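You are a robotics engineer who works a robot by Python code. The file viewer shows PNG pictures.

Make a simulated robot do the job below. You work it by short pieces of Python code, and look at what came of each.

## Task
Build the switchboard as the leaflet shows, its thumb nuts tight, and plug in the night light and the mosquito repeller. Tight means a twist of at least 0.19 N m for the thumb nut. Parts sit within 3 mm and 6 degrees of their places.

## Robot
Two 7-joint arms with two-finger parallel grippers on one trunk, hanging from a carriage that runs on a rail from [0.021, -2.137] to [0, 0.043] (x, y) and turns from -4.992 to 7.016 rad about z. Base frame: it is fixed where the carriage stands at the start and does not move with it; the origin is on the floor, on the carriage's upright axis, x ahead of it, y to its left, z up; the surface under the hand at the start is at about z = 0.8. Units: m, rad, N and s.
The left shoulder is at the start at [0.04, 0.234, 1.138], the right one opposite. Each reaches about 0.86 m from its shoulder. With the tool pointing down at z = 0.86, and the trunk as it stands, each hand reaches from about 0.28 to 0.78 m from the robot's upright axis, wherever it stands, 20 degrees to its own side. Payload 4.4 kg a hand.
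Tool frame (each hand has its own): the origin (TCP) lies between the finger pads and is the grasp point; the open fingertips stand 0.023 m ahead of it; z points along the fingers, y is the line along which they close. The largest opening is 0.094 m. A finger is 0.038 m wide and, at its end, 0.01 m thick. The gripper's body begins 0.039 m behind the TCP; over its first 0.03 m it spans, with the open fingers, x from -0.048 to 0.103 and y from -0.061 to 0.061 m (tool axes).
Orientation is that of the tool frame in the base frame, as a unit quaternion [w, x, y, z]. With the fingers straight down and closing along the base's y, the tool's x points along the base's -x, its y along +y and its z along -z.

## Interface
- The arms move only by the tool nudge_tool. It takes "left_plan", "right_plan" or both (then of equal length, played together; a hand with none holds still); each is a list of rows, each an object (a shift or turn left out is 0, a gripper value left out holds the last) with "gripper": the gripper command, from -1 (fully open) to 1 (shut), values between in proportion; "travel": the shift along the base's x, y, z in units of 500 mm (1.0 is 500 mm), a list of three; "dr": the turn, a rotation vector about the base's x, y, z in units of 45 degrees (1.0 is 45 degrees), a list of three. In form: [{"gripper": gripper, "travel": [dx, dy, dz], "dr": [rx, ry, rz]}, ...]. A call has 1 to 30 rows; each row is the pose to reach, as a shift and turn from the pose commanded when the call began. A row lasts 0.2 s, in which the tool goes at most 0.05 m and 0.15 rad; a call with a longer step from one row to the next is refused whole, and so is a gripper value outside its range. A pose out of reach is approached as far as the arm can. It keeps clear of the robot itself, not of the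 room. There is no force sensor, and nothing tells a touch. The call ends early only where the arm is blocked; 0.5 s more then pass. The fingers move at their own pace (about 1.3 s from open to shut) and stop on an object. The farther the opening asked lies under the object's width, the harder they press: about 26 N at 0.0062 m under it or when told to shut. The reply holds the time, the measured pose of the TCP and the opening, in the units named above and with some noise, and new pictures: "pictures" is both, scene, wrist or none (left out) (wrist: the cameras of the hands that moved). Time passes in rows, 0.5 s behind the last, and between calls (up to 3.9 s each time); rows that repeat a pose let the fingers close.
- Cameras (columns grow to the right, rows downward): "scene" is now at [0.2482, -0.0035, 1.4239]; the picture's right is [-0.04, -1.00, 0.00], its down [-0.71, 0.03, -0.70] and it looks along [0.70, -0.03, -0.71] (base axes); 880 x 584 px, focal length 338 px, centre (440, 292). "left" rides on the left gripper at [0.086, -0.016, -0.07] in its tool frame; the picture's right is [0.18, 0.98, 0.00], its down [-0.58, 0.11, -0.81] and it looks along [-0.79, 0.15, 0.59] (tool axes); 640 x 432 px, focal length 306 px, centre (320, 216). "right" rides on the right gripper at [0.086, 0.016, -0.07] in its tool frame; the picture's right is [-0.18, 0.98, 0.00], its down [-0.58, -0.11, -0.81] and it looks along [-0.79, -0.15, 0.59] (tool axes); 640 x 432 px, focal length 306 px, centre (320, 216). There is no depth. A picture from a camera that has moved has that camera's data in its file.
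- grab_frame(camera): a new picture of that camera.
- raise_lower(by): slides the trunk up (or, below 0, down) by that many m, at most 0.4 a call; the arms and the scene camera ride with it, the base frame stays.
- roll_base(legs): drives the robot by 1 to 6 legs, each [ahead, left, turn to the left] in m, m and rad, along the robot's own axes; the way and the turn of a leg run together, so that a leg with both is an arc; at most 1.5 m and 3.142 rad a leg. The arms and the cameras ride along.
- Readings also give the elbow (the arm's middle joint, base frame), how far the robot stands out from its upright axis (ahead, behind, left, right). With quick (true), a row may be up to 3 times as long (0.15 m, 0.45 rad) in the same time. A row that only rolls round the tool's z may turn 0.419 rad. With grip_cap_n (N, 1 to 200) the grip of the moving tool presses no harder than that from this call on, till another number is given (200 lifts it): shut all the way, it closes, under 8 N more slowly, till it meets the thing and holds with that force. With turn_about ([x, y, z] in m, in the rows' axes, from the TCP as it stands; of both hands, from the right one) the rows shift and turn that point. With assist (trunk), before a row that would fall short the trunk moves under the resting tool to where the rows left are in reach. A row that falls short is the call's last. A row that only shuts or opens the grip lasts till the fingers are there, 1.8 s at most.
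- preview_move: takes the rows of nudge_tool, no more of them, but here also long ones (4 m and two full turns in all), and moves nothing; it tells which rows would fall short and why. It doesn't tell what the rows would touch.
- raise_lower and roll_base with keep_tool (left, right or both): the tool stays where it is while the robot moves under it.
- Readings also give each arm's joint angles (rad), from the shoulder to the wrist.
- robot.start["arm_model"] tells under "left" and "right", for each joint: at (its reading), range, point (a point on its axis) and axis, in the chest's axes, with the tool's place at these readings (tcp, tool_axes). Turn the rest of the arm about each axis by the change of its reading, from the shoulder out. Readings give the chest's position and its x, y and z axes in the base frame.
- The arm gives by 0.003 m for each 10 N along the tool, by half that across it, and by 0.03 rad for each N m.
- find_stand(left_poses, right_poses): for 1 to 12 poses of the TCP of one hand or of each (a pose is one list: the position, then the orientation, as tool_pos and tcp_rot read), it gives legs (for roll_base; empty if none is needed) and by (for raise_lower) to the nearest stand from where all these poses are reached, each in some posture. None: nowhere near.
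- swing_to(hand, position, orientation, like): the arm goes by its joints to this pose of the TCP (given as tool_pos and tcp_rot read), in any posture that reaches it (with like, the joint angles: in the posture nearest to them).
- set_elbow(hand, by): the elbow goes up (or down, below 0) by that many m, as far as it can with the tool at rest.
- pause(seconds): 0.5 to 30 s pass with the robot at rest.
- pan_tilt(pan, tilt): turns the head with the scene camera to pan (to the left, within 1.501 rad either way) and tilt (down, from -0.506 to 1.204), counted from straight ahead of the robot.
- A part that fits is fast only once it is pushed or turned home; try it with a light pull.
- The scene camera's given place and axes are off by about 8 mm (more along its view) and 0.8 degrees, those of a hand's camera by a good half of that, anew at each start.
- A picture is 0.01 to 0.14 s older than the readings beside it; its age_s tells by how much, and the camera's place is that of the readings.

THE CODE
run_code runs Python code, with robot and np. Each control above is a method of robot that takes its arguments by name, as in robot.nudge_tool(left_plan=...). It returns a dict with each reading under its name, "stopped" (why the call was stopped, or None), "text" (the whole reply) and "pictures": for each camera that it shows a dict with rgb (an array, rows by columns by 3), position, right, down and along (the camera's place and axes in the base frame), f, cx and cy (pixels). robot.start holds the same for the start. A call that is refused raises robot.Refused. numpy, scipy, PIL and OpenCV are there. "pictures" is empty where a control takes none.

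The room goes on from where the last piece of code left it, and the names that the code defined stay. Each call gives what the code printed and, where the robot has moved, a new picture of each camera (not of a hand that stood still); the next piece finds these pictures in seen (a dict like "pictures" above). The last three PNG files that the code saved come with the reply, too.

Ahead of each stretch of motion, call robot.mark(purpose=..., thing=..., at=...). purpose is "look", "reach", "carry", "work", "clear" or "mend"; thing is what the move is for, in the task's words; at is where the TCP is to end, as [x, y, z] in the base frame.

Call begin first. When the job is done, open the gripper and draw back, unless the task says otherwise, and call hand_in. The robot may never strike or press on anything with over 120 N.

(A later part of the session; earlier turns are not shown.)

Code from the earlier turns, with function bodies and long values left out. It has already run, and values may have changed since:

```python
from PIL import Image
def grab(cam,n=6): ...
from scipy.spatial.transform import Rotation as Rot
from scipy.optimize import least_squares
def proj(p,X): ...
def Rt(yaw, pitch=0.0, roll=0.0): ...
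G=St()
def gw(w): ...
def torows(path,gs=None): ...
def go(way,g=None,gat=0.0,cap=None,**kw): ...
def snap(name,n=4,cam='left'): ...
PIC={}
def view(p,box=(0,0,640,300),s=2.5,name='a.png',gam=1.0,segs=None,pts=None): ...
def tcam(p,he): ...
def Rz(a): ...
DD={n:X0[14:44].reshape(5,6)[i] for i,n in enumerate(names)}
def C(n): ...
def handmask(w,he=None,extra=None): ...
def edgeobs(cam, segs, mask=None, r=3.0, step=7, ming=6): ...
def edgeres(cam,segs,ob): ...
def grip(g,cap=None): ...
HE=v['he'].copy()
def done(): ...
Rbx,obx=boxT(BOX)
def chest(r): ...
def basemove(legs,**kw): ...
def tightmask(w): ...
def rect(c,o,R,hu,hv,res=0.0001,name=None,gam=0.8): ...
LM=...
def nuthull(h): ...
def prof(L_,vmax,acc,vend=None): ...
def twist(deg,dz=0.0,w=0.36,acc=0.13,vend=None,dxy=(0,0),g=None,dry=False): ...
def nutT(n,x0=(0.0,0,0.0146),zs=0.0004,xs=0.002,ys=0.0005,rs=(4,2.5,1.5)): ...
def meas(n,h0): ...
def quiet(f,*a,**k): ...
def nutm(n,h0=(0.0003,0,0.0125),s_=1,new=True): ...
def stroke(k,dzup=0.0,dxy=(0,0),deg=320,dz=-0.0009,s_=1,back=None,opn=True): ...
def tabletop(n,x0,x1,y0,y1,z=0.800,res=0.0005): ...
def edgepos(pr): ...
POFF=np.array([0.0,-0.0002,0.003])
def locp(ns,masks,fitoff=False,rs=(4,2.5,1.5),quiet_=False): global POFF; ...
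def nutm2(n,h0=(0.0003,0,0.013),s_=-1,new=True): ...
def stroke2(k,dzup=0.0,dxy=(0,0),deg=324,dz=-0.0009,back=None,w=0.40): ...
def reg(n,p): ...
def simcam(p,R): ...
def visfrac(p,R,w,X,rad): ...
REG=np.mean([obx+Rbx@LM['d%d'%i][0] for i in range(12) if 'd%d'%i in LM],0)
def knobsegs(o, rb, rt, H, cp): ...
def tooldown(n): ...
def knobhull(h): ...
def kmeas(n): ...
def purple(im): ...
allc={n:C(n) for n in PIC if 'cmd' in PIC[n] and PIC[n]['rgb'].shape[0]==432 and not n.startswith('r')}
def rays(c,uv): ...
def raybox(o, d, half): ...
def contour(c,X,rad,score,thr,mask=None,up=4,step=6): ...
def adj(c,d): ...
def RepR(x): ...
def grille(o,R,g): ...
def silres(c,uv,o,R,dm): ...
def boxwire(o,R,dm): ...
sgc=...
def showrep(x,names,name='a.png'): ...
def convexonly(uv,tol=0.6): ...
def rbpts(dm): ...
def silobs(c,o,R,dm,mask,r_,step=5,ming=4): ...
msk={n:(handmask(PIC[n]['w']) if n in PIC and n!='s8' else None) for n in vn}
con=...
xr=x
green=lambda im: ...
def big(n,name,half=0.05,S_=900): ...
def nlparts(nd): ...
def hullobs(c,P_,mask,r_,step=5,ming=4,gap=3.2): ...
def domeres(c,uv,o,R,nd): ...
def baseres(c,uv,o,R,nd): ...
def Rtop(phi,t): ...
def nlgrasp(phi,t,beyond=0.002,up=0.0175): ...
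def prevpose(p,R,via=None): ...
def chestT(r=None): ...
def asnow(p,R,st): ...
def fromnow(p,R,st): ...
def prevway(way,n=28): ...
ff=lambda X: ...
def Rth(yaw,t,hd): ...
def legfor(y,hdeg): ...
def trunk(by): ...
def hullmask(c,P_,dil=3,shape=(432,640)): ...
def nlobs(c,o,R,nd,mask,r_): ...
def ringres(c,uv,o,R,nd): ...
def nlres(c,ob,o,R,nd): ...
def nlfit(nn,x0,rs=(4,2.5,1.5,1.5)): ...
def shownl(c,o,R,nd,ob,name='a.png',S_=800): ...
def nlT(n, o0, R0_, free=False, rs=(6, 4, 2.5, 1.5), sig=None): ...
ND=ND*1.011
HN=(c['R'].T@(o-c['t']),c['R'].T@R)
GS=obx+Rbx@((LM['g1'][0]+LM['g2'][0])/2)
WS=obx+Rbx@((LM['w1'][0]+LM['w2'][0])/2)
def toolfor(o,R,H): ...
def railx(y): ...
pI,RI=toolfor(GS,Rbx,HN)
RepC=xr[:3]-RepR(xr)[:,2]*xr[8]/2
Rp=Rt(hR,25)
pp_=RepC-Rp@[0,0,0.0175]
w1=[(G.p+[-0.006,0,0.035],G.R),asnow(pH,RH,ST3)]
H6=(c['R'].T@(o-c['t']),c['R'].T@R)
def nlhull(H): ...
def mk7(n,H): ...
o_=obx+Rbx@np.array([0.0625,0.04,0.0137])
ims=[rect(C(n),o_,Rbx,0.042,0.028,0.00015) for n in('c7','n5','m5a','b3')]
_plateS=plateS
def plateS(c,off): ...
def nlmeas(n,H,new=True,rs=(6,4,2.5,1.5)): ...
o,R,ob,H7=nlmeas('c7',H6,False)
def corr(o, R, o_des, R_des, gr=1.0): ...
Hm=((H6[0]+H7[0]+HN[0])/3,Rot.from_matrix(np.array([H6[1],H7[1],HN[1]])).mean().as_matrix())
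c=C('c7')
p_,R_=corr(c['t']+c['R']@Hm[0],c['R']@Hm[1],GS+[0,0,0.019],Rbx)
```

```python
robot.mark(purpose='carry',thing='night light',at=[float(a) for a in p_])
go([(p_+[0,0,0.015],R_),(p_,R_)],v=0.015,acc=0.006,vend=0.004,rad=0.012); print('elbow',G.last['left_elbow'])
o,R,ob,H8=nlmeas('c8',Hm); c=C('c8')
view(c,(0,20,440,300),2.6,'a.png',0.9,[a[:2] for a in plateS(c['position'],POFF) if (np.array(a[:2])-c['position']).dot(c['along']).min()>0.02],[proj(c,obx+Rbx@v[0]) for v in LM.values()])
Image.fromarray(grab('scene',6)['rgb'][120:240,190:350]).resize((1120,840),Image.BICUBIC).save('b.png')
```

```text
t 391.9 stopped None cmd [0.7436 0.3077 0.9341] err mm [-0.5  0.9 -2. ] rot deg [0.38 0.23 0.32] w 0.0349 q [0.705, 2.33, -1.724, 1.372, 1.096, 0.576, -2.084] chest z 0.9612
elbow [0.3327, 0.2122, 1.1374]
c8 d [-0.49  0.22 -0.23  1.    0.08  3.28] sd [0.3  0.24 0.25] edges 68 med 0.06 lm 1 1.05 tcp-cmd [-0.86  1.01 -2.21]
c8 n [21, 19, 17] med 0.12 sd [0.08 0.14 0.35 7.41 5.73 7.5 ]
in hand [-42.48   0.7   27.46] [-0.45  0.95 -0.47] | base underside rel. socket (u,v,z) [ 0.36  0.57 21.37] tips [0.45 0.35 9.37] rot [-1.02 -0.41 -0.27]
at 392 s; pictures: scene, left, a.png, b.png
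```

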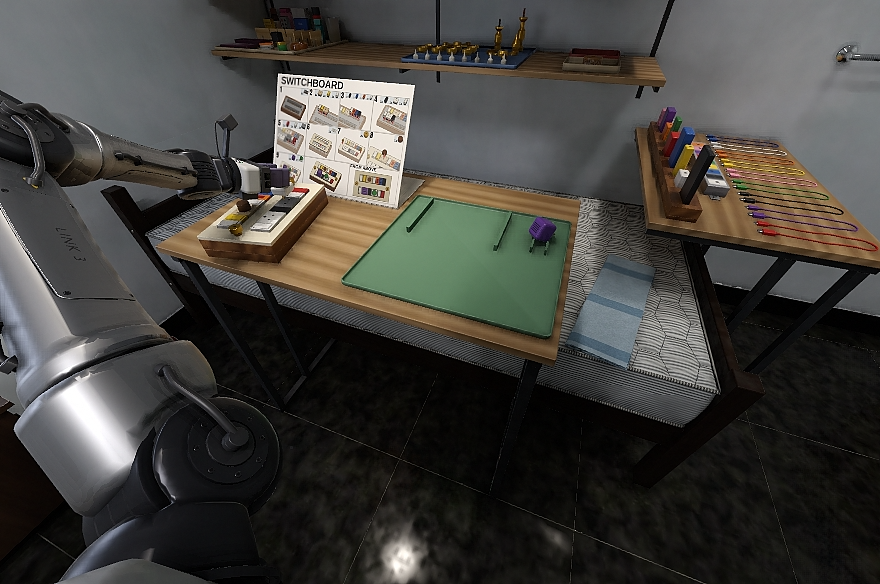

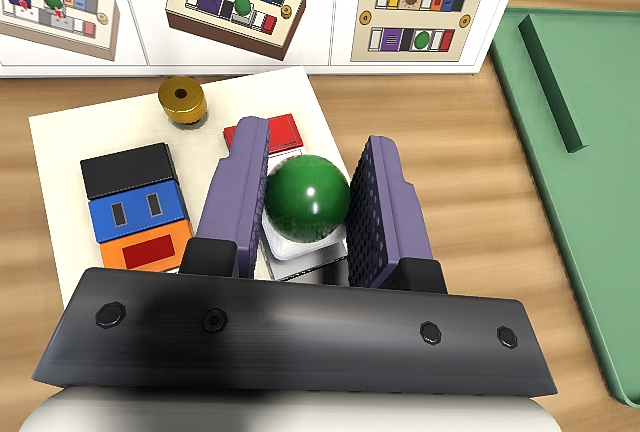

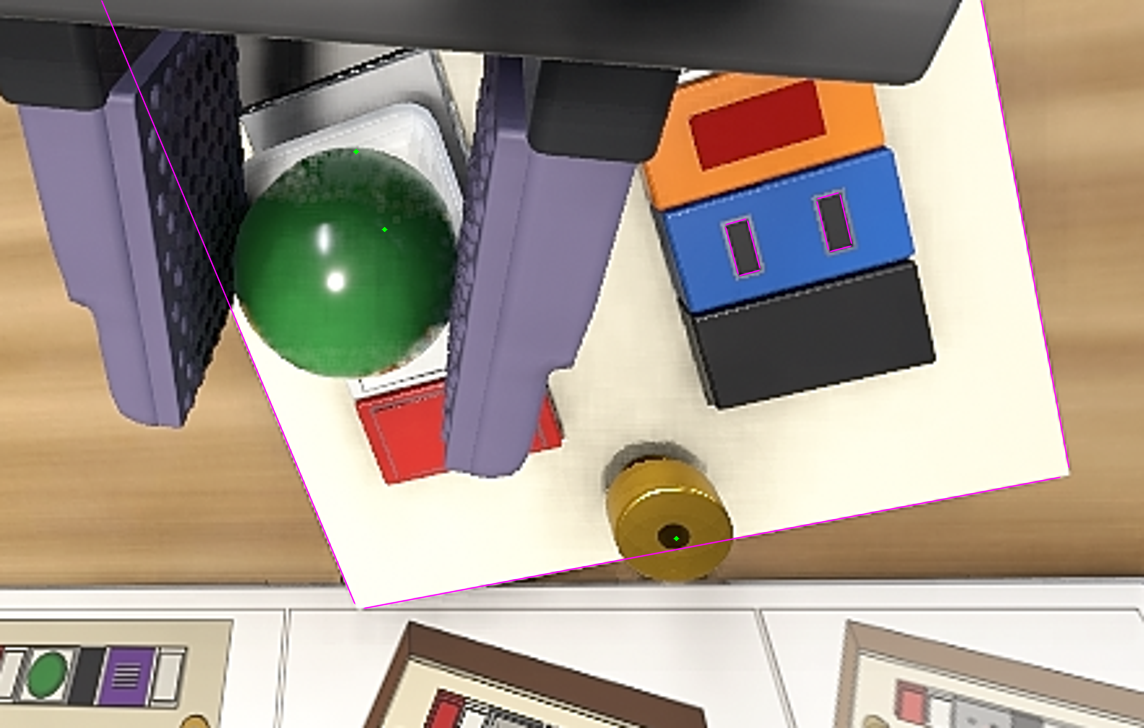

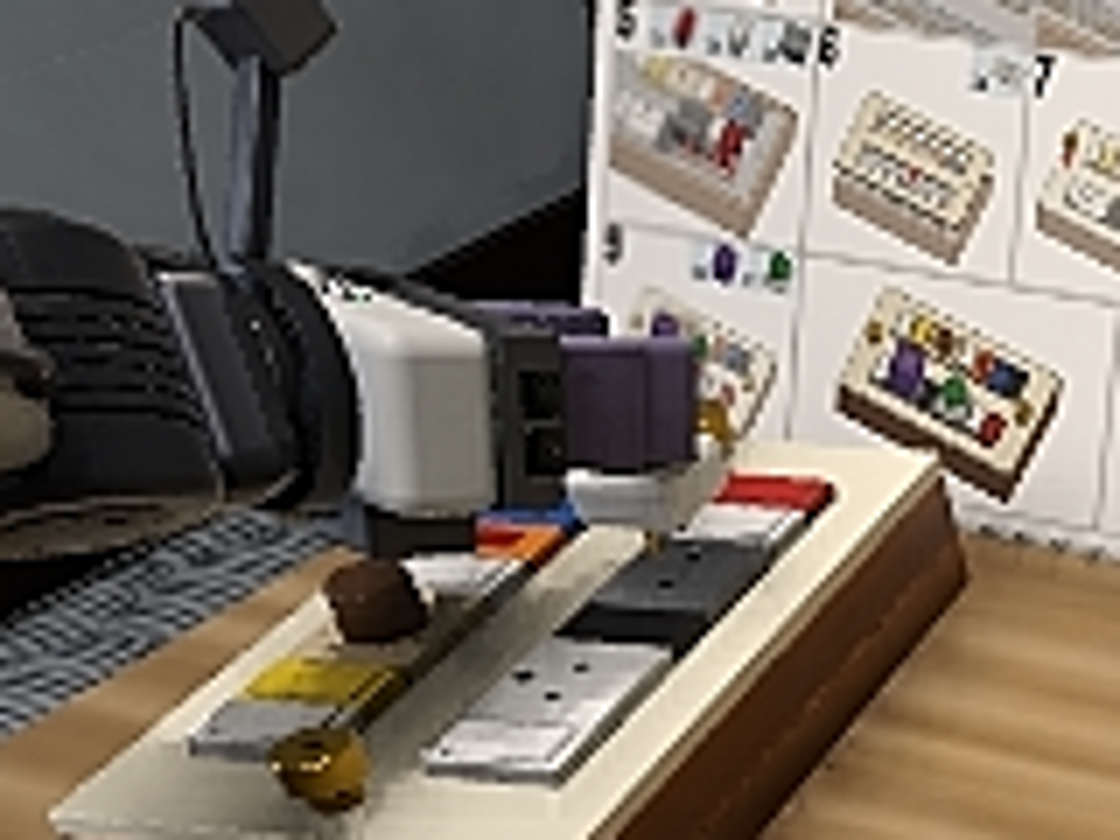

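```python
d=Rbx@np.array([-0.0003,-0.0005,0]); Rn2=Rot.from_rotvec(Rbx@np.radians([0.4,0.2,0.1])).as_matrix()
o_=C('c8')['t']+C('c8')['R']@H8[0]-[0,0,0.012]; base_=o_+Rn2@(G.p-o_)
tgt=base_+d+[0,0,-0.0118]; robot.mark(purpose='carry',thing='night light',at=[float(a) for a in tgt])
go([(base_+d+[0,0,-0.005],Rn2@G.R),(tgt,Rn2@G.R)],v=0.004,acc=0.003,vend=0.002,rad=0.002)
o,R,ob,H9=nlmeas('c9',H8)
```

```text
t 392.9 stopped None cmd [0.7437 0.3067 0.9224] err mm [ 0.4  1.5 -0.5] rot deg [0.4  0.07 0.33] w 0.0349 q [0.728, 2.321, -1.735, 1.377, 1.098, 0.562, -2.11] chest z 0.9614
c9 d [-0.71  0.34 -0.17  1.22  0.01  3.03] sd [0.27 0.22 0.22] edges 74 med 0.06 lm 1 0.99 tcp-cmd [-0.2   1.46 -0.29]
c9 n [21, 20, 17] med 0.15 sd [0.08 0.14 0.35 7.19 5.74 7.36]
in hand [-42.31   0.76  27.41] [-0.62  1.08 -0.59] | base underside rel. socket (u,v,z) [ 0.96  0.19 11.67] tips [ 1.05  0.01 -0.33] rot [-0.84 -0.41 -0.35]
at 393 s; pictures: scene, left
```

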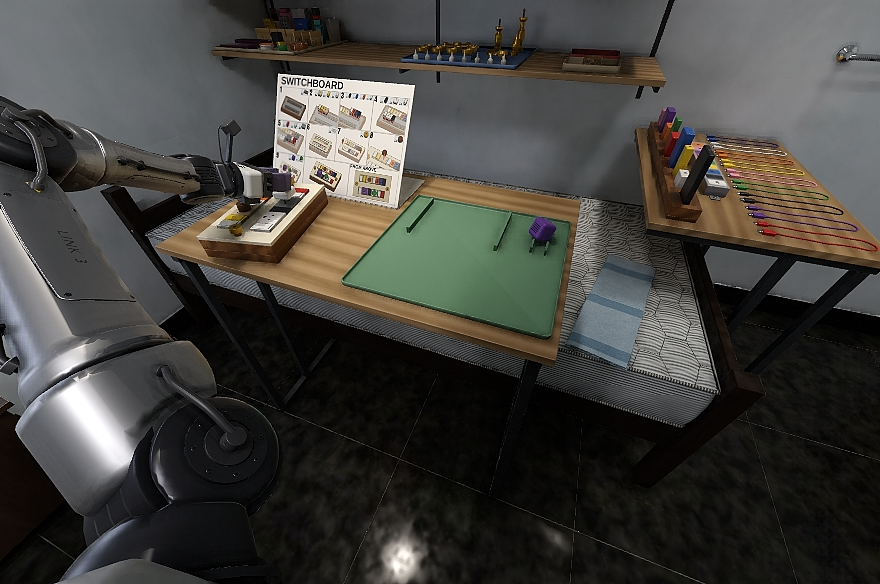

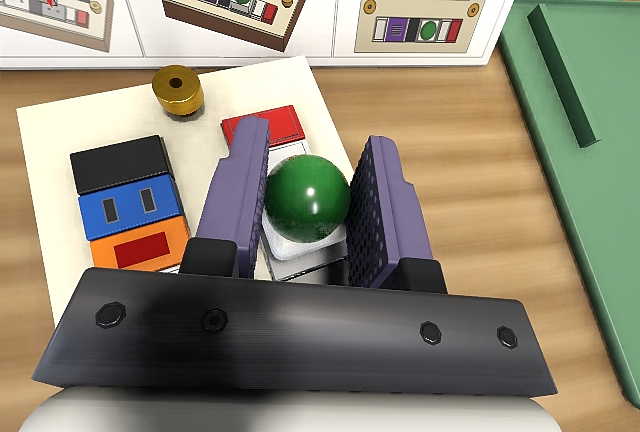

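```python
d=Rbx@np.array([-0.0012,-0.0001,0]); tgt=G.p+d+[0,0,0.0]
robot.mark(purpose='carry',thing='night light',at=[float(a) for a in tgt])
go([(G.p+0.4*d+[0,0,0.0014],G.R),(G.p+d+[0,0,0.0012],G.R),(tgt,G.R)],v=0.0012,acc=0.0012,rad=0.0003)
o,R,ob,H10=nlmeas('c10',H9)
```

```text
t 393.9 stopped None cmd [0.7426 0.3064 0.9224] err mm [-1.1  2.7 -2.1] rot deg [0.15 0.35 0.12] w 0.0349 q [0.728, 2.321, -1.738, 1.381, 1.096, 0.562, -2.108] chest z 0.9612
c10 d [-0.07 -0.98 -0.68  0.85 -0.02  3.18] sd [0.27 0.22 0.22] edges 74 med 0.05 lm 1 1.06 tcp-cmd [-1.05  1.24 -2.54]
c10 n [18, 17, 17] med 0.12 sd [0.09 0.13 0.31 6.55 5.88 8.33]
in hand [-42.66   0.66  27.61] [-0.57  1.12 -0.03] | base underside rel. socket (u,v,z) [-1.23 -0.01  8.99] tips [-1.14 -0.11 -3.01] rot [-0.49 -0.42 -0.55]
at 394 s; pictures: scene
```

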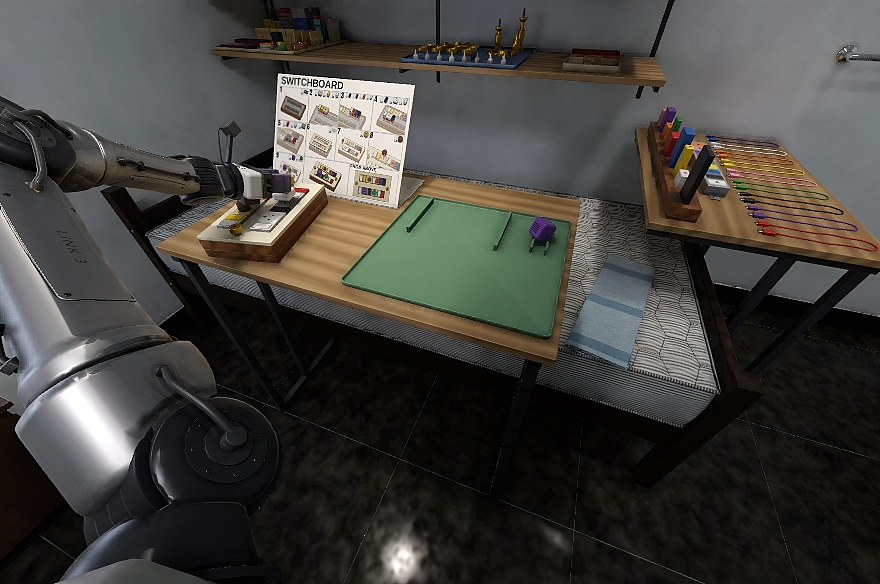

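```python
d=Rbx@np.array([0.0004,0.0,0]); tgt=G.p+d+[0,0,-0.0128]
robot.mark(purpose='work',thing='night light',at=[float(a) for a in tgt+[0,0,0.0038]])
go([(tgt,G.R)],v=0.004,acc=0.003,vend=0.0015)
o,R,ob,H11=nlmeas('c11',H10); shownl(C('c11'),o,R,ND,ob)
Image.fromarray(grab('scene',6)['rgb'][130:240,200:340]).resize((1120,880),Image.BICUBIC).save('b.png')
```

```text
t 395.3 stopped None cmd [0.743  0.3065 0.9096] err mm [0.4 0.  0.8] rot deg [0.06 0.2  0.21] w 0.0349 q [0.757, 2.309, -1.754, 1.381, 1.098, 0.557, -2.129] chest z 0.9612
c11 d [-0.81  1.04 -0.96  0.26  0.59  1.23] sd [0.24 0.22 0.2 ] edges 73 med 0.04 lm 1 1.31 tcp-cmd [-0.43  1.22 -0.06]
c11 n [20, 19, 16] med 0.22 sd [0.11 0.16 0.34 7.17 6.87 9.09]
in hand [-41.82   0.66  28.29] [-3.13  3.54  0.79] | base underside rel. socket (u,v,z) [ 0.65 -0.61 -0.75] tips [  1.19  -0.97 -12.73] rot [-1.62 -2.62 -3.33]
at 395 s; pictures: scene, left, a.png, b.png
```

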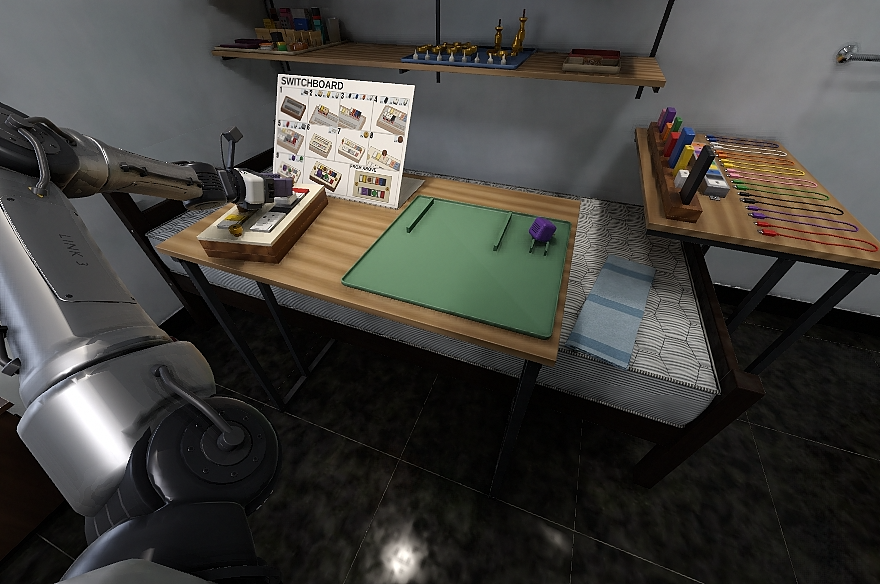

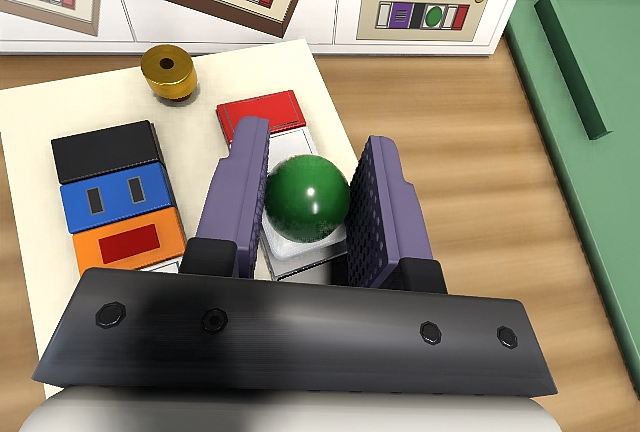

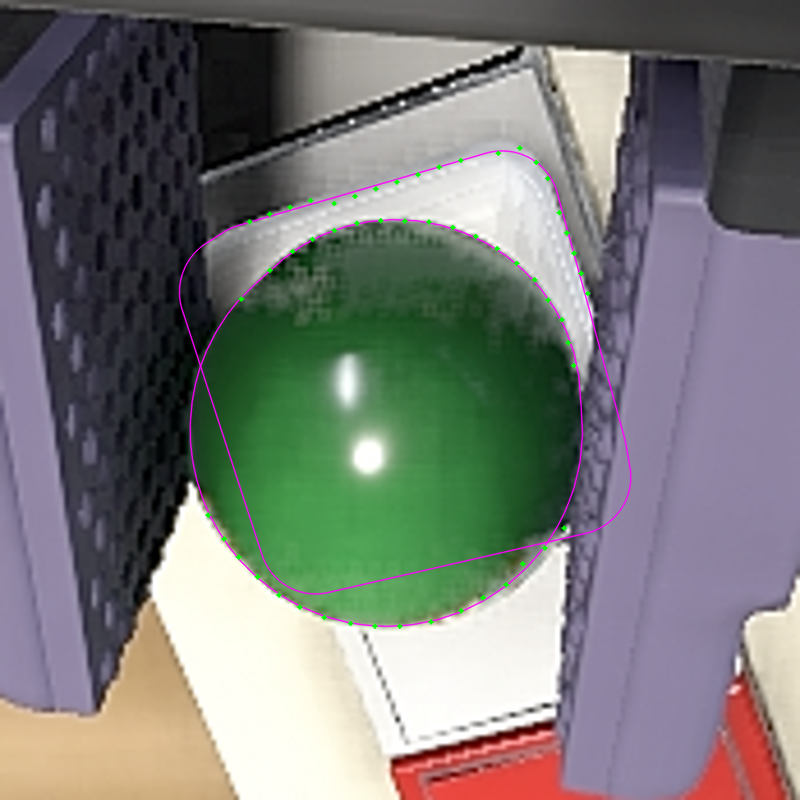

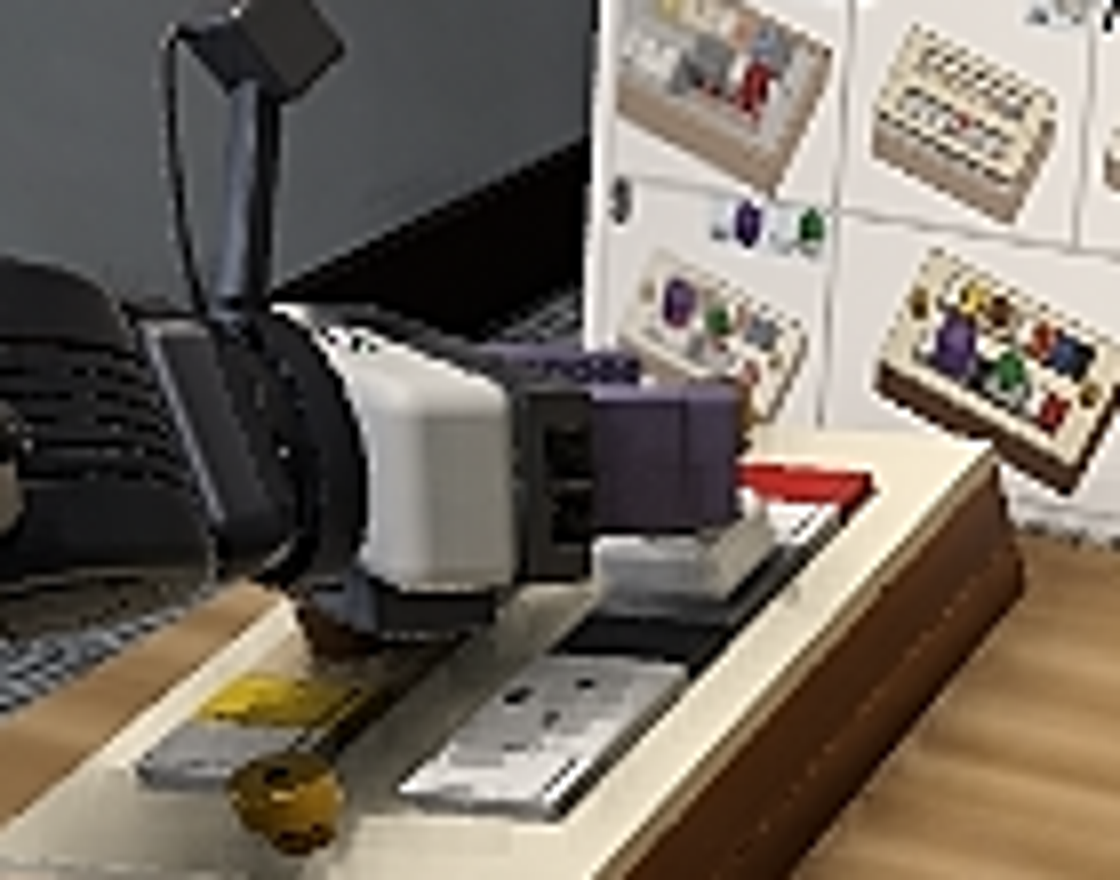

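```python
def domefit(n,o0,R=None):
    c=C(n); R=Rbx if R is None else R; m=tightmask(PIC[n]['w']+0.001); o=o0.copy()
    for r_ in(4,2.5,1.5):
        ob=nlobs(c,o,R,ND,m,r_)
        def f(o):
            e=np.r_[domeres(c,ob[1],o,R,ND),ringres(c,ob[2],o,R,ND)]/0.4; return np.r_[e/(1+e**2)**0.3,(o-o0)/0.005]
        o=least_squares(f,o,x_scale=0.001,max_nfev=10).x
    cen=o+R[:,2]*(ND[2]+ND[5]); print(n,'underside rel. socket',(Rbx.T@(o-GS)*1000).round(2),'dome centre in tool',(c['R'].T@(cen-c['t'])*1000).round(2),'tcp z',round(c['t'][2],5),'tilt',np.degrees(Rot.from_matrix(c['R']@PIC[n]['cmd'][1].T).as_rotvec()).round(2)); return o
for n,z in(('c8',0.0214),('c9',0.0117),('c10',0.009),('c11',0.0)): domefit(n,GS+[0,0,z])
```

```text
c8 underside rel. socket [ 0.27  0.92 20.92] dome centre in tool [-13.96   0.23  17.11] tcp z 0.93192 tilt [0.33 0.21 0.45]
c9 underside rel. socket [ 0.84  0.48 11.37] dome centre in tool [-13.69   0.18  16.92] tcp z 0.92209 tilt [0.36 0.05 0.38]
c10 underside rel. socket [-1.34  0.17  8.71] dome centre in tool [-14.03   0.3   17.08] tcp z 0.91985 tilt [0.18 0.27 0.32]
c11 underside rel. socket [-0.3  -0.08 -1.8 ] dome centre in tool [-14.22   0.35  17.2 ] tcp z 0.90953 tilt [0.13 0.19 0.25]
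at 395 s; pictures: none, as the robot has not moved
```

```python
go([(G.p+[0,0,-0.0022],G.R)],v=0.002,acc=0.0015)
snap('c12',8); locp(['c12'],[mk7('c12',H10)]); o=domefit('c12',GS+[0,0,-0.0018])
```

```text
t 395.9 stopped None cmd [0.743  0.3065 0.9074] err mm [ 0.7 -0.1  2.6] rot deg [0.12 0.1  0.13] w 0.0349 q [0.761, 2.309, -1.756, 1.381, 1.098, 0.559, -2.133] chest z 0.9613
c12 d [-1.02  1.1  -0.8   0.02  0.82  1.37] sd [0.24 0.22 0.2 ] edges 73 med 0.06 lm 1 1.29 tcp-cmd [-0.31  1.18  1.89]
c12 underside rel. socket [-0.19 -0.13 -1.92] dome centre in tool [-14.11   0.34  17.13] tcp z 0.90928 tilt [0.14 0.14 0.2 ]
at 396 s; pictures: scene
```

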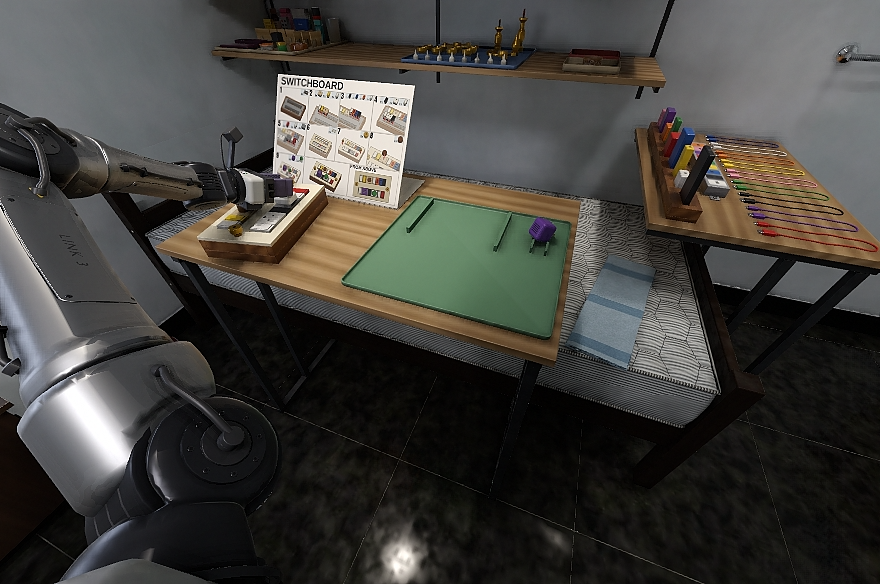

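```python
c=C('c12'); K=np.array([REG+[0.0134*np.cos(a),0.0134*np.sin(a),0.0169] for a in np.arange(12)*np.pi/6]); print('knob rim in tool',((K-c['t'])@c['R']*1000).round(0).tolist())
go([(G.p+[0,0,0.006],G.R)],v=0.003,acc=0.002)
snap('c13',8); locp(['c13'],[mk7('c13',H10)]); o=domefit('c13',GS+[0,0,-0.0018])
```

```text
knob rim in tool [[-48.0, -54.0, -40.0], [-49.0, -60.0, -43.0], [-51.0, -64.0, -49.0], [-53.0, -65.0, -55.0], [-55.0, -61.0, -61.0], [-56.0, -56.0, -65.0], [-56.0, -49.0, -65.0], [-55.0, -43.0, -62.0], [-53.0, -39.0, -57.0], [-51.0, -38.0, -50.0], [-49.0, -42.0, -44.0], [-48.0, -47.0, -41.0]]
t 396.7 stopped None cmd [0.743  0.3065 0.9134] err mm [ 1.3 -0.2 -2.8] rot deg [0.45 0.16 0.07] w 0.0349 q [0.747, 2.306, -1.756, 1.381, 1.119, 0.562, -2.149] chest z 0.9628
c13 d [-1.    0.97 -1.4   0.7   0.28  2.17] sd [0.24 0.22 0.2 ] edges 73 med 0.06 lm 1 1.25 tcp-cmd [ 0.13  0.79 -4.22]
c13 underside rel. socket [ 0.12 -0.45 -1.83] dome centre in tool [-13.94   0.28  16.98] tcp z 0.90917 tilt [0.39 0.15 0.2 ]
at 397 s; pictures: scene
```

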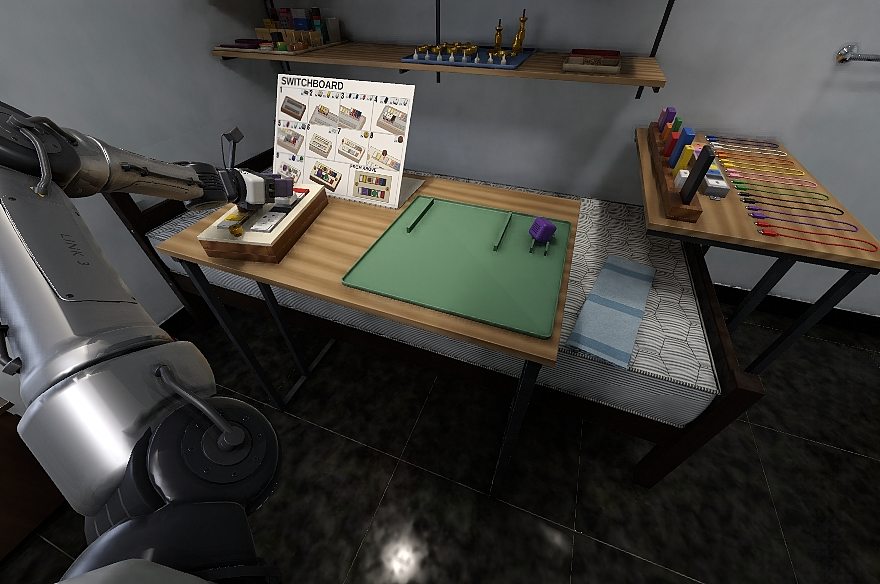

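```python
robot.mark(purpose='clear',thing='night light',at=[0.738,0.305,0.975])
grip(gw(0.052))
pre_=pp_-0.055*Rp[:,2]+[0,0,0.002]
way=[((0.740,0.305,0.975),G.R),((0.79,0.02,0.99),Rth(-122,47,-30)),(pre_-0.04*Rp[:,2],Rp),(pre_,Rp)]
txt=prevway(way+[(pp_,Rp)]); print(txt)
if 'every row' in txt:
    robot.mark(purpose='reach',thing='mosquito repeller',at=[float(a) for a in pp_])
    go(way,g=gw(0.062),gat=1.0,w=0.145,v=0.042,vend=0.01,rad=0.03); print('elbow',G.last['left_elbow'])
    snap('d1',8); c=C('d1'); R=RepR(xr); u=proj(c,RepC)
    view(c,(int(u[0])-90,max(int(u[1])-80,0),int(u[0])+90,max(int(u[1])-80,0)+160),5,'a.png',0.8,boxwire(xr[:3],R,xr[6:10])+[a[:2] for a in grille(xr[:3],R,xr[10:14])])
    Image.fromarray(grab('scene',8)['rgb'][160:270,190:340]).resize((1200,880),Image.BICUBIC).save('b.png')
```

```text
t 397.5 stopped None cmd [0.743  0.3065 0.9134] err mm [-0.4  0.4 -3.4] rot deg [0.44 0.22 0.49] w 0.0515 q [0.749, 2.311, -1.754, 1.388, 1.124, 0.55, -2.154] chest z 0.9629
every row is in reach
t 403.3 stopped None cmd [ 0.8779 -0.267   0.9016] err mm [ 0.6  1.5 -2.6] rot deg [-0.58  0.05 -0.22] w 0.0613 q [-0.791, 2.463, -0.216, 1.018, 0.005, 0.815, 2.443] chest z 0.9615
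elbow [0.5384, -0.1155, 1.1404]
at 403 s; pictures: scene, left, a.png, b.png
```

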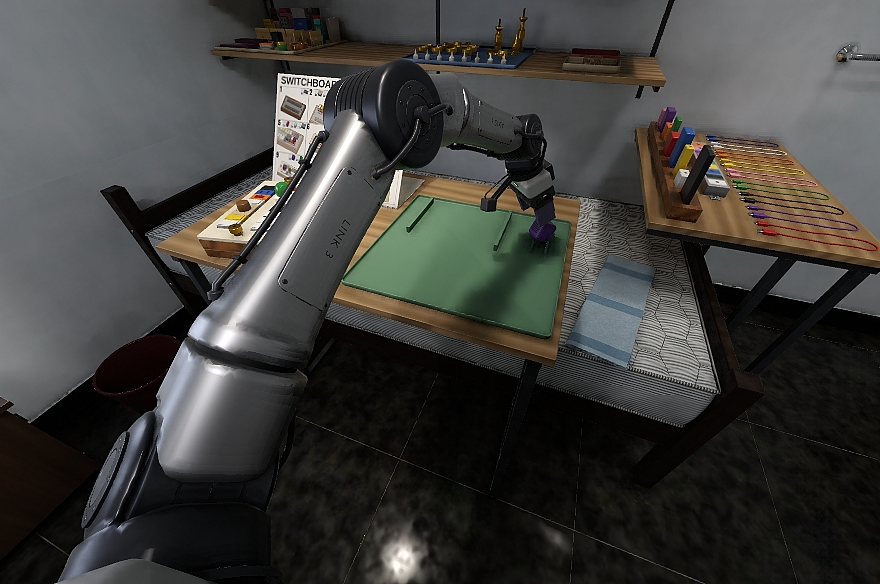

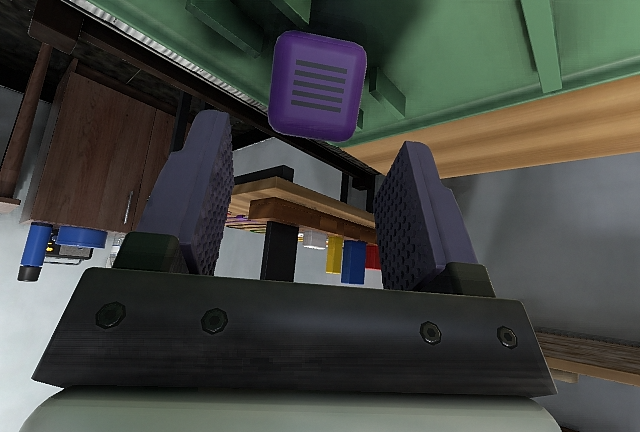

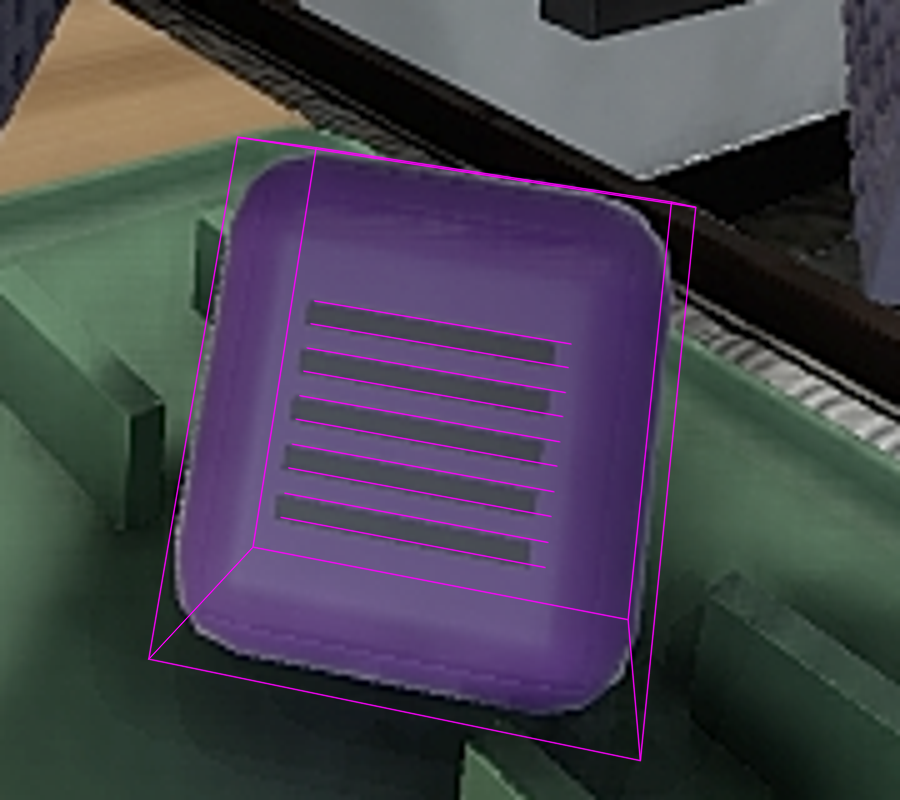

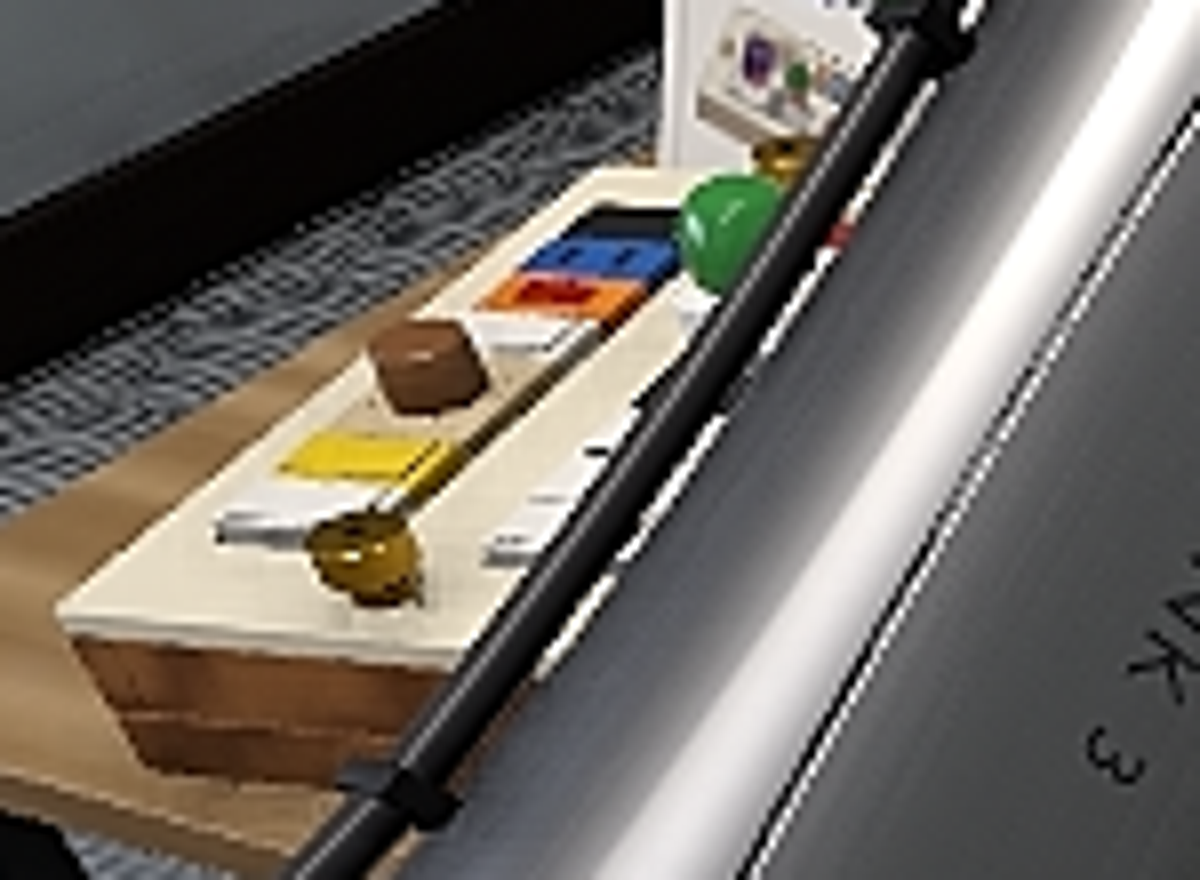

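```python
def grille(o,R,g):
    S_=[]
    for k in range(-2,3):
        y=g[3]+k*g[1]
        for s in(-1,1):
            S_.append((o+R@[-g[0]*0.92,y+s*g[2],0],o+R@[g[0]*0.92,y+s*g[2],0],s*R[:,1],0))
            S_.append((o+R@[s*g[0],y-g[2]*0.85,0],o+R@[s*g[0],y+g[2]*0.85,0],s*R[:,0],0))
    return S_
allc['d1']=C('d1'); vn=['d1','b1','p36','p37','p22','p21','o1','s8']; sgc['d1']=np.r_[[0.0015]*3,[0.003]*3]; msk['d1']=handmask(PIC['d1']['w'])
x=np.r_[xr[:14],np.zeros(6*len(vn))]; x[10]=0.0108; xi=np.r_[x[:6],0.042,0.044,0.042,0.008,0.011,0.004,0.001,0]
x[14:17]=0.0008*RepR(xr)[:,0]
def f(x,gob=None):
    R=RepR(x); out=[]
    for i,n in enumerate(vn):
        d=x[14+6*i:20+6*i]; c=adj(allc[n],d); e=silres(c,con[n],x[:3],R,x[6:10])/0.7; out+=[e/(1+e**2)**0.3,d/sgc[n]]
        if gob and n in gob: e=edgeres(c,grille(x[:3],R,x[10:14]),gob[n])/0.5; out.append(e/(1+e**2)**0.35)
    out+=[(x[10:14]-xi[10:14])/0.002,(x[6:10]-xi[6:10])/[0.004,0.004,0.005,0.001],[x[5]/0.01]]; return np.concatenate(out)
for it,r_ in enumerate((2.0,1.5,1.5)):
    R=RepR(x); cams_={n:adj(allc[n],x[14+6*i:20+6*i]) for i,n in enumerate(vn)}
    gob={n:edgeobs(cams_[n],grille(x[:3],R,x[10:14]),msk[n],1.5 if n not in('p36','p37','d1') else 2.0,step=8,ming=5) for n in('d1','b1','p36','p37','p22','p21')}
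    con={n:silobs(cams_[n],x[:3],R,x[6:10],msk[n],r_*(2 if n in('d1','p36','p37','p22','p21','o1','o2') else 1.2)) for n in vn}
    so=least_squares(f,x,x_scale=0.001,max_nfev=8,args=(gob,)); x=so.x; print(x[:3],np.degrees(x[3:6]).round(2),(x[6:14]*1000).round(2),[len(g) for g in gob.values()])
print((np.sqrt(np.diag(np.linalg.inv(so.jac.T@so.jac)))[:14]*1000).round(2),(x[14:20]*1000).round(2)); xr=x.copy()
c=adj(allc['d1'],x[14:20]); R=RepR(xr); u=proj(c,RepC)
view(c,(int(u[0])-90,max(int(u[1])-80,0),int(u[0])+90,max(int(u[1])-80,0)+160),5,'a.png',0.8,[a[:2] for a in grille(xr[:3],R,xr[10:14])],con['d1'])
RepC=xr[:3]-R[:,2]*xr[8]/2; hR=np.degrees(xr[3])+90; Rp=Rt(hR,25); pp_=RepC-Rp@[0,0,0.018]; err=C('d1')['t']+xr[14:17]-G.p; print('tool-cmd',err*1000,pp_,'finger low',(pp_+Rp@[0.019,0,0.023])[2])
HR=(Rp.T@(xr[:3]-R[:,2]*xr[8]-pp_),Rp.T@R)
for fl in(0,np.pi):
    pW,RW=toolfor(WS,Rbx@Rz(fl),HR)
    print(fl,np.round(RW[:,2],2),robot.preview_move(left_plan=torows([(a[0],a[1],0) for a in [(pp_,Rp),(pp_+[0,0,0.08],Rp),(pW+[0,0,0.07],RW),(pW,RW)]]))['text'])
```

```text
[ 0.8855 -0.2759  0.8427] [-139.78   64.81    0.01] [41.31 43.8  41.9   8.15 10.95  3.97  0.97 -0.16] [58, 20, 90, 58, 30, 30]
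[ 0.8856 -0.2759  0.8427] [-139.73   64.8    -0.03] [41.32 43.79 42.    8.13 10.96  3.98  0.97 -0.15] [59, 20, 93, 55, 31, 30]
[ 0.8856 -0.2759  0.8426] [-139.72   64.8    -0.03] [41.33 43.79 42.03  8.13 10.96  3.98  0.97 -0.15] [59, 20, 94, 55, 31, 30]
[0.87 0.75 0.71 5.32 6.6  7.   0.29 0.31 0.81 0.23 0.08 0.03 0.01 0.11] [-0.29 -0.83 -0.24 -0.46 -0.05 -0.5 ]
tool-cmd [ 0.4808  0.0832 -2.7659] [ 0.893  -0.2847  0.85  ] finger low 0.8211362695471794
0 [ 0.14 -0.63 -0.77] left hand would fall short: row 3, 4 (row 3: joint 6, 7 at its end (1 is at the shoulder); short by 0.203 m and 0.873 rad; another posture of the arm reaches the last pose; with assist the robot looks for a place from which the rows are in reach)
3.141592653589793 [-0.14  0.63 -0.77] every row is in reach
at 403 s; pictures: scene, a.png
```

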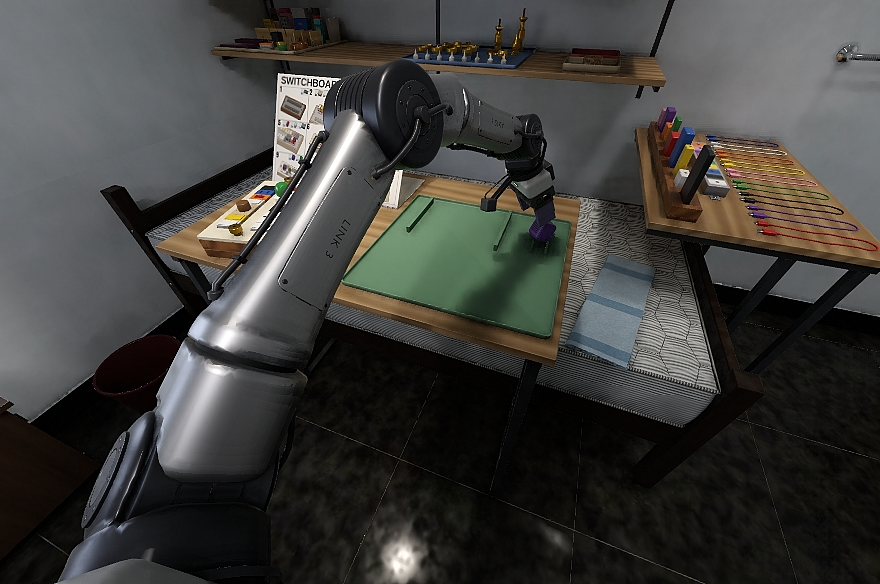

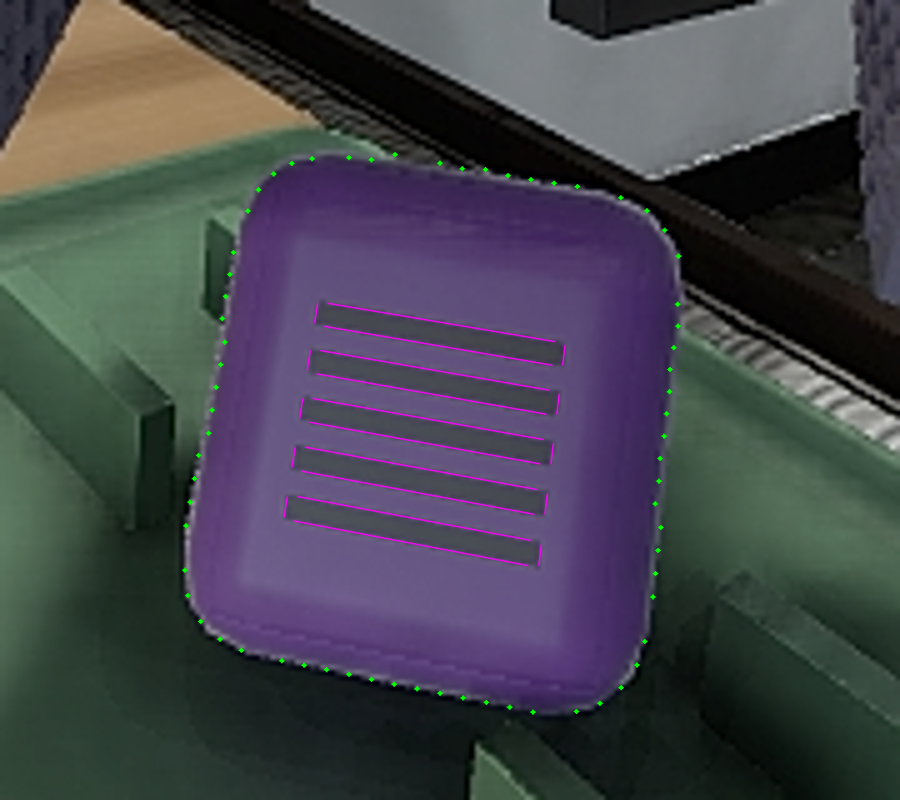

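```python
RD=xr[6:10]*1.005; RG=xr[10:14]*1.005
def repT(n,o0,R0_,sig=None,rs=(4,2.5,1.5),sil=True,cam=None):
    # o: centre of the grille face
    c=C(n) if cam is None else cam; m=tightmask(PIC[n]['w']+0.002); x=np.zeros(6); sig=np.array([0.004]*3+[0.02]*3) if sig is None else sig
    T_=lambda x:(o0+x[:3],Rot.from_rotvec(x[3:]).as_matrix()@R0_)
    for k,r_ in enumerate(rs):
        o,R=T_(x); so_=silobs(c,o,R,RD,m,r_*1.5) if sil else np.zeros((0,2)); g=edgeobs(c,grille(o,R,RG),m,min(r_,2.5),step=8,ming=5) if k>0 else []
        def f(x):
            o,R=T_(x); e=np.r_[(silres(c,so_,o,R,RD)/0.7 if len(so_) else []),edgeres(c,grille(o,R,RG),g)/0.4]; return np.r_[e/(1+e**2)**0.3,x/sig]
        so=least_squares(f,x,x_scale=0.001,max_nfev=10); x=so.x
    o,R=T_(x); print(n,'n',len(so_),len(g),'med %.2f'%np.median(abs(edgeres(c,grille(o,R,RG),g))),'sd',(np.sqrt(np.diag(np.linalg.inv(so.jac.T@so.jac)))*1000).round(2)); return o,R,so_
def showrp(n,o,R,pts,name='a.png'):
    c=C(n); u=proj(c,o); bx=(int(u[0])-110,max(int(u[1])-95,0),int(u[0])+110,max(int(u[1])-95,0)+190); view(c,bx,4,name,0.7,[a[:2] for a in grille(o,R,RG)],pts)
tgt=pp_-err*[0.8,0.8,0.9]; robot.mark(purpose='reach',thing='mosquito repeller',at=[float(a) for a in tgt])
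go([(tgt,Rp)],g=gw(0.056),v=0.02,acc=0.008,vend=0.005)
snap('d2',6); c=C('d2'); o,R,pts=repT('d2',xr[:3],RepR(xr),rs=(6,4,2.5,1.5)); showrp('d2',o,R,pts)
hc=c['R'].T@(o-R[:,2]*RD[2]/2-c['t']); print('centre in tool',(hc*1000).round(2),'rot',np.degrees(Rot.from_matrix(R@RepR(xr).T).as_rotvec()).round(2)); H2=(c['R'].T@(o-c['t']),c['R'].T@R)
if abs(hc[1])<0.0025 and abs(hc[0])<0.004 and abs(hc[2]-0.018)<0.003:
    grip(1.0); snap('d3',6); c=C('d3'); o,R,pts=repT('d3',o,R); H3=(c['R'].T@(o-c['t']),c['R'].T@R); print(H2[0]*1000,H3[0]*1000,np.degrees(Rot.from_matrix(H3[1]@H2[1].T).as_rotvec()).round(2)); showrp('d3',o,R,pts,'b.png')
```

```text
t 405.0 stopped None cmd [ 0.8926 -0.2847  0.8525] err mm [-0.6  0.6 -1.8] rot deg [-0.68  0.09 -0.21] w 0.0555 q [-0.948, 2.429, -0.089, 0.92, -0.035, 0.787, 2.463] chest z 0.963
d2 n 81 80 med 0.03 sd [0.09 0.09 0.04 3.63 3.53 5.87]
centre in tool [-0.07 -0.34 19.76] rot [ 0.62  0.5  -0.29]
t 406.2 stopped None cmd [ 0.8926 -0.2847  0.8525] err mm [-0.6  0.6 -1.7] rot deg [-0.74 -0.03 -0.25] w 0.041 q [-0.948, 2.429, -0.089, 0.92, -0.035, 0.787, 2.463] chest z 0.963
d3 n 45 80 med 0.05 sd [0.11 0.1  0.05 4.19 4.26 9.37]
[13.1119 -0.3566  3.2535] [13.1419 -0.0497  3.6575] [ 0.06 -0.05 -0.14]
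at 406 s; pictures: scene, left, a.png, b.png
```

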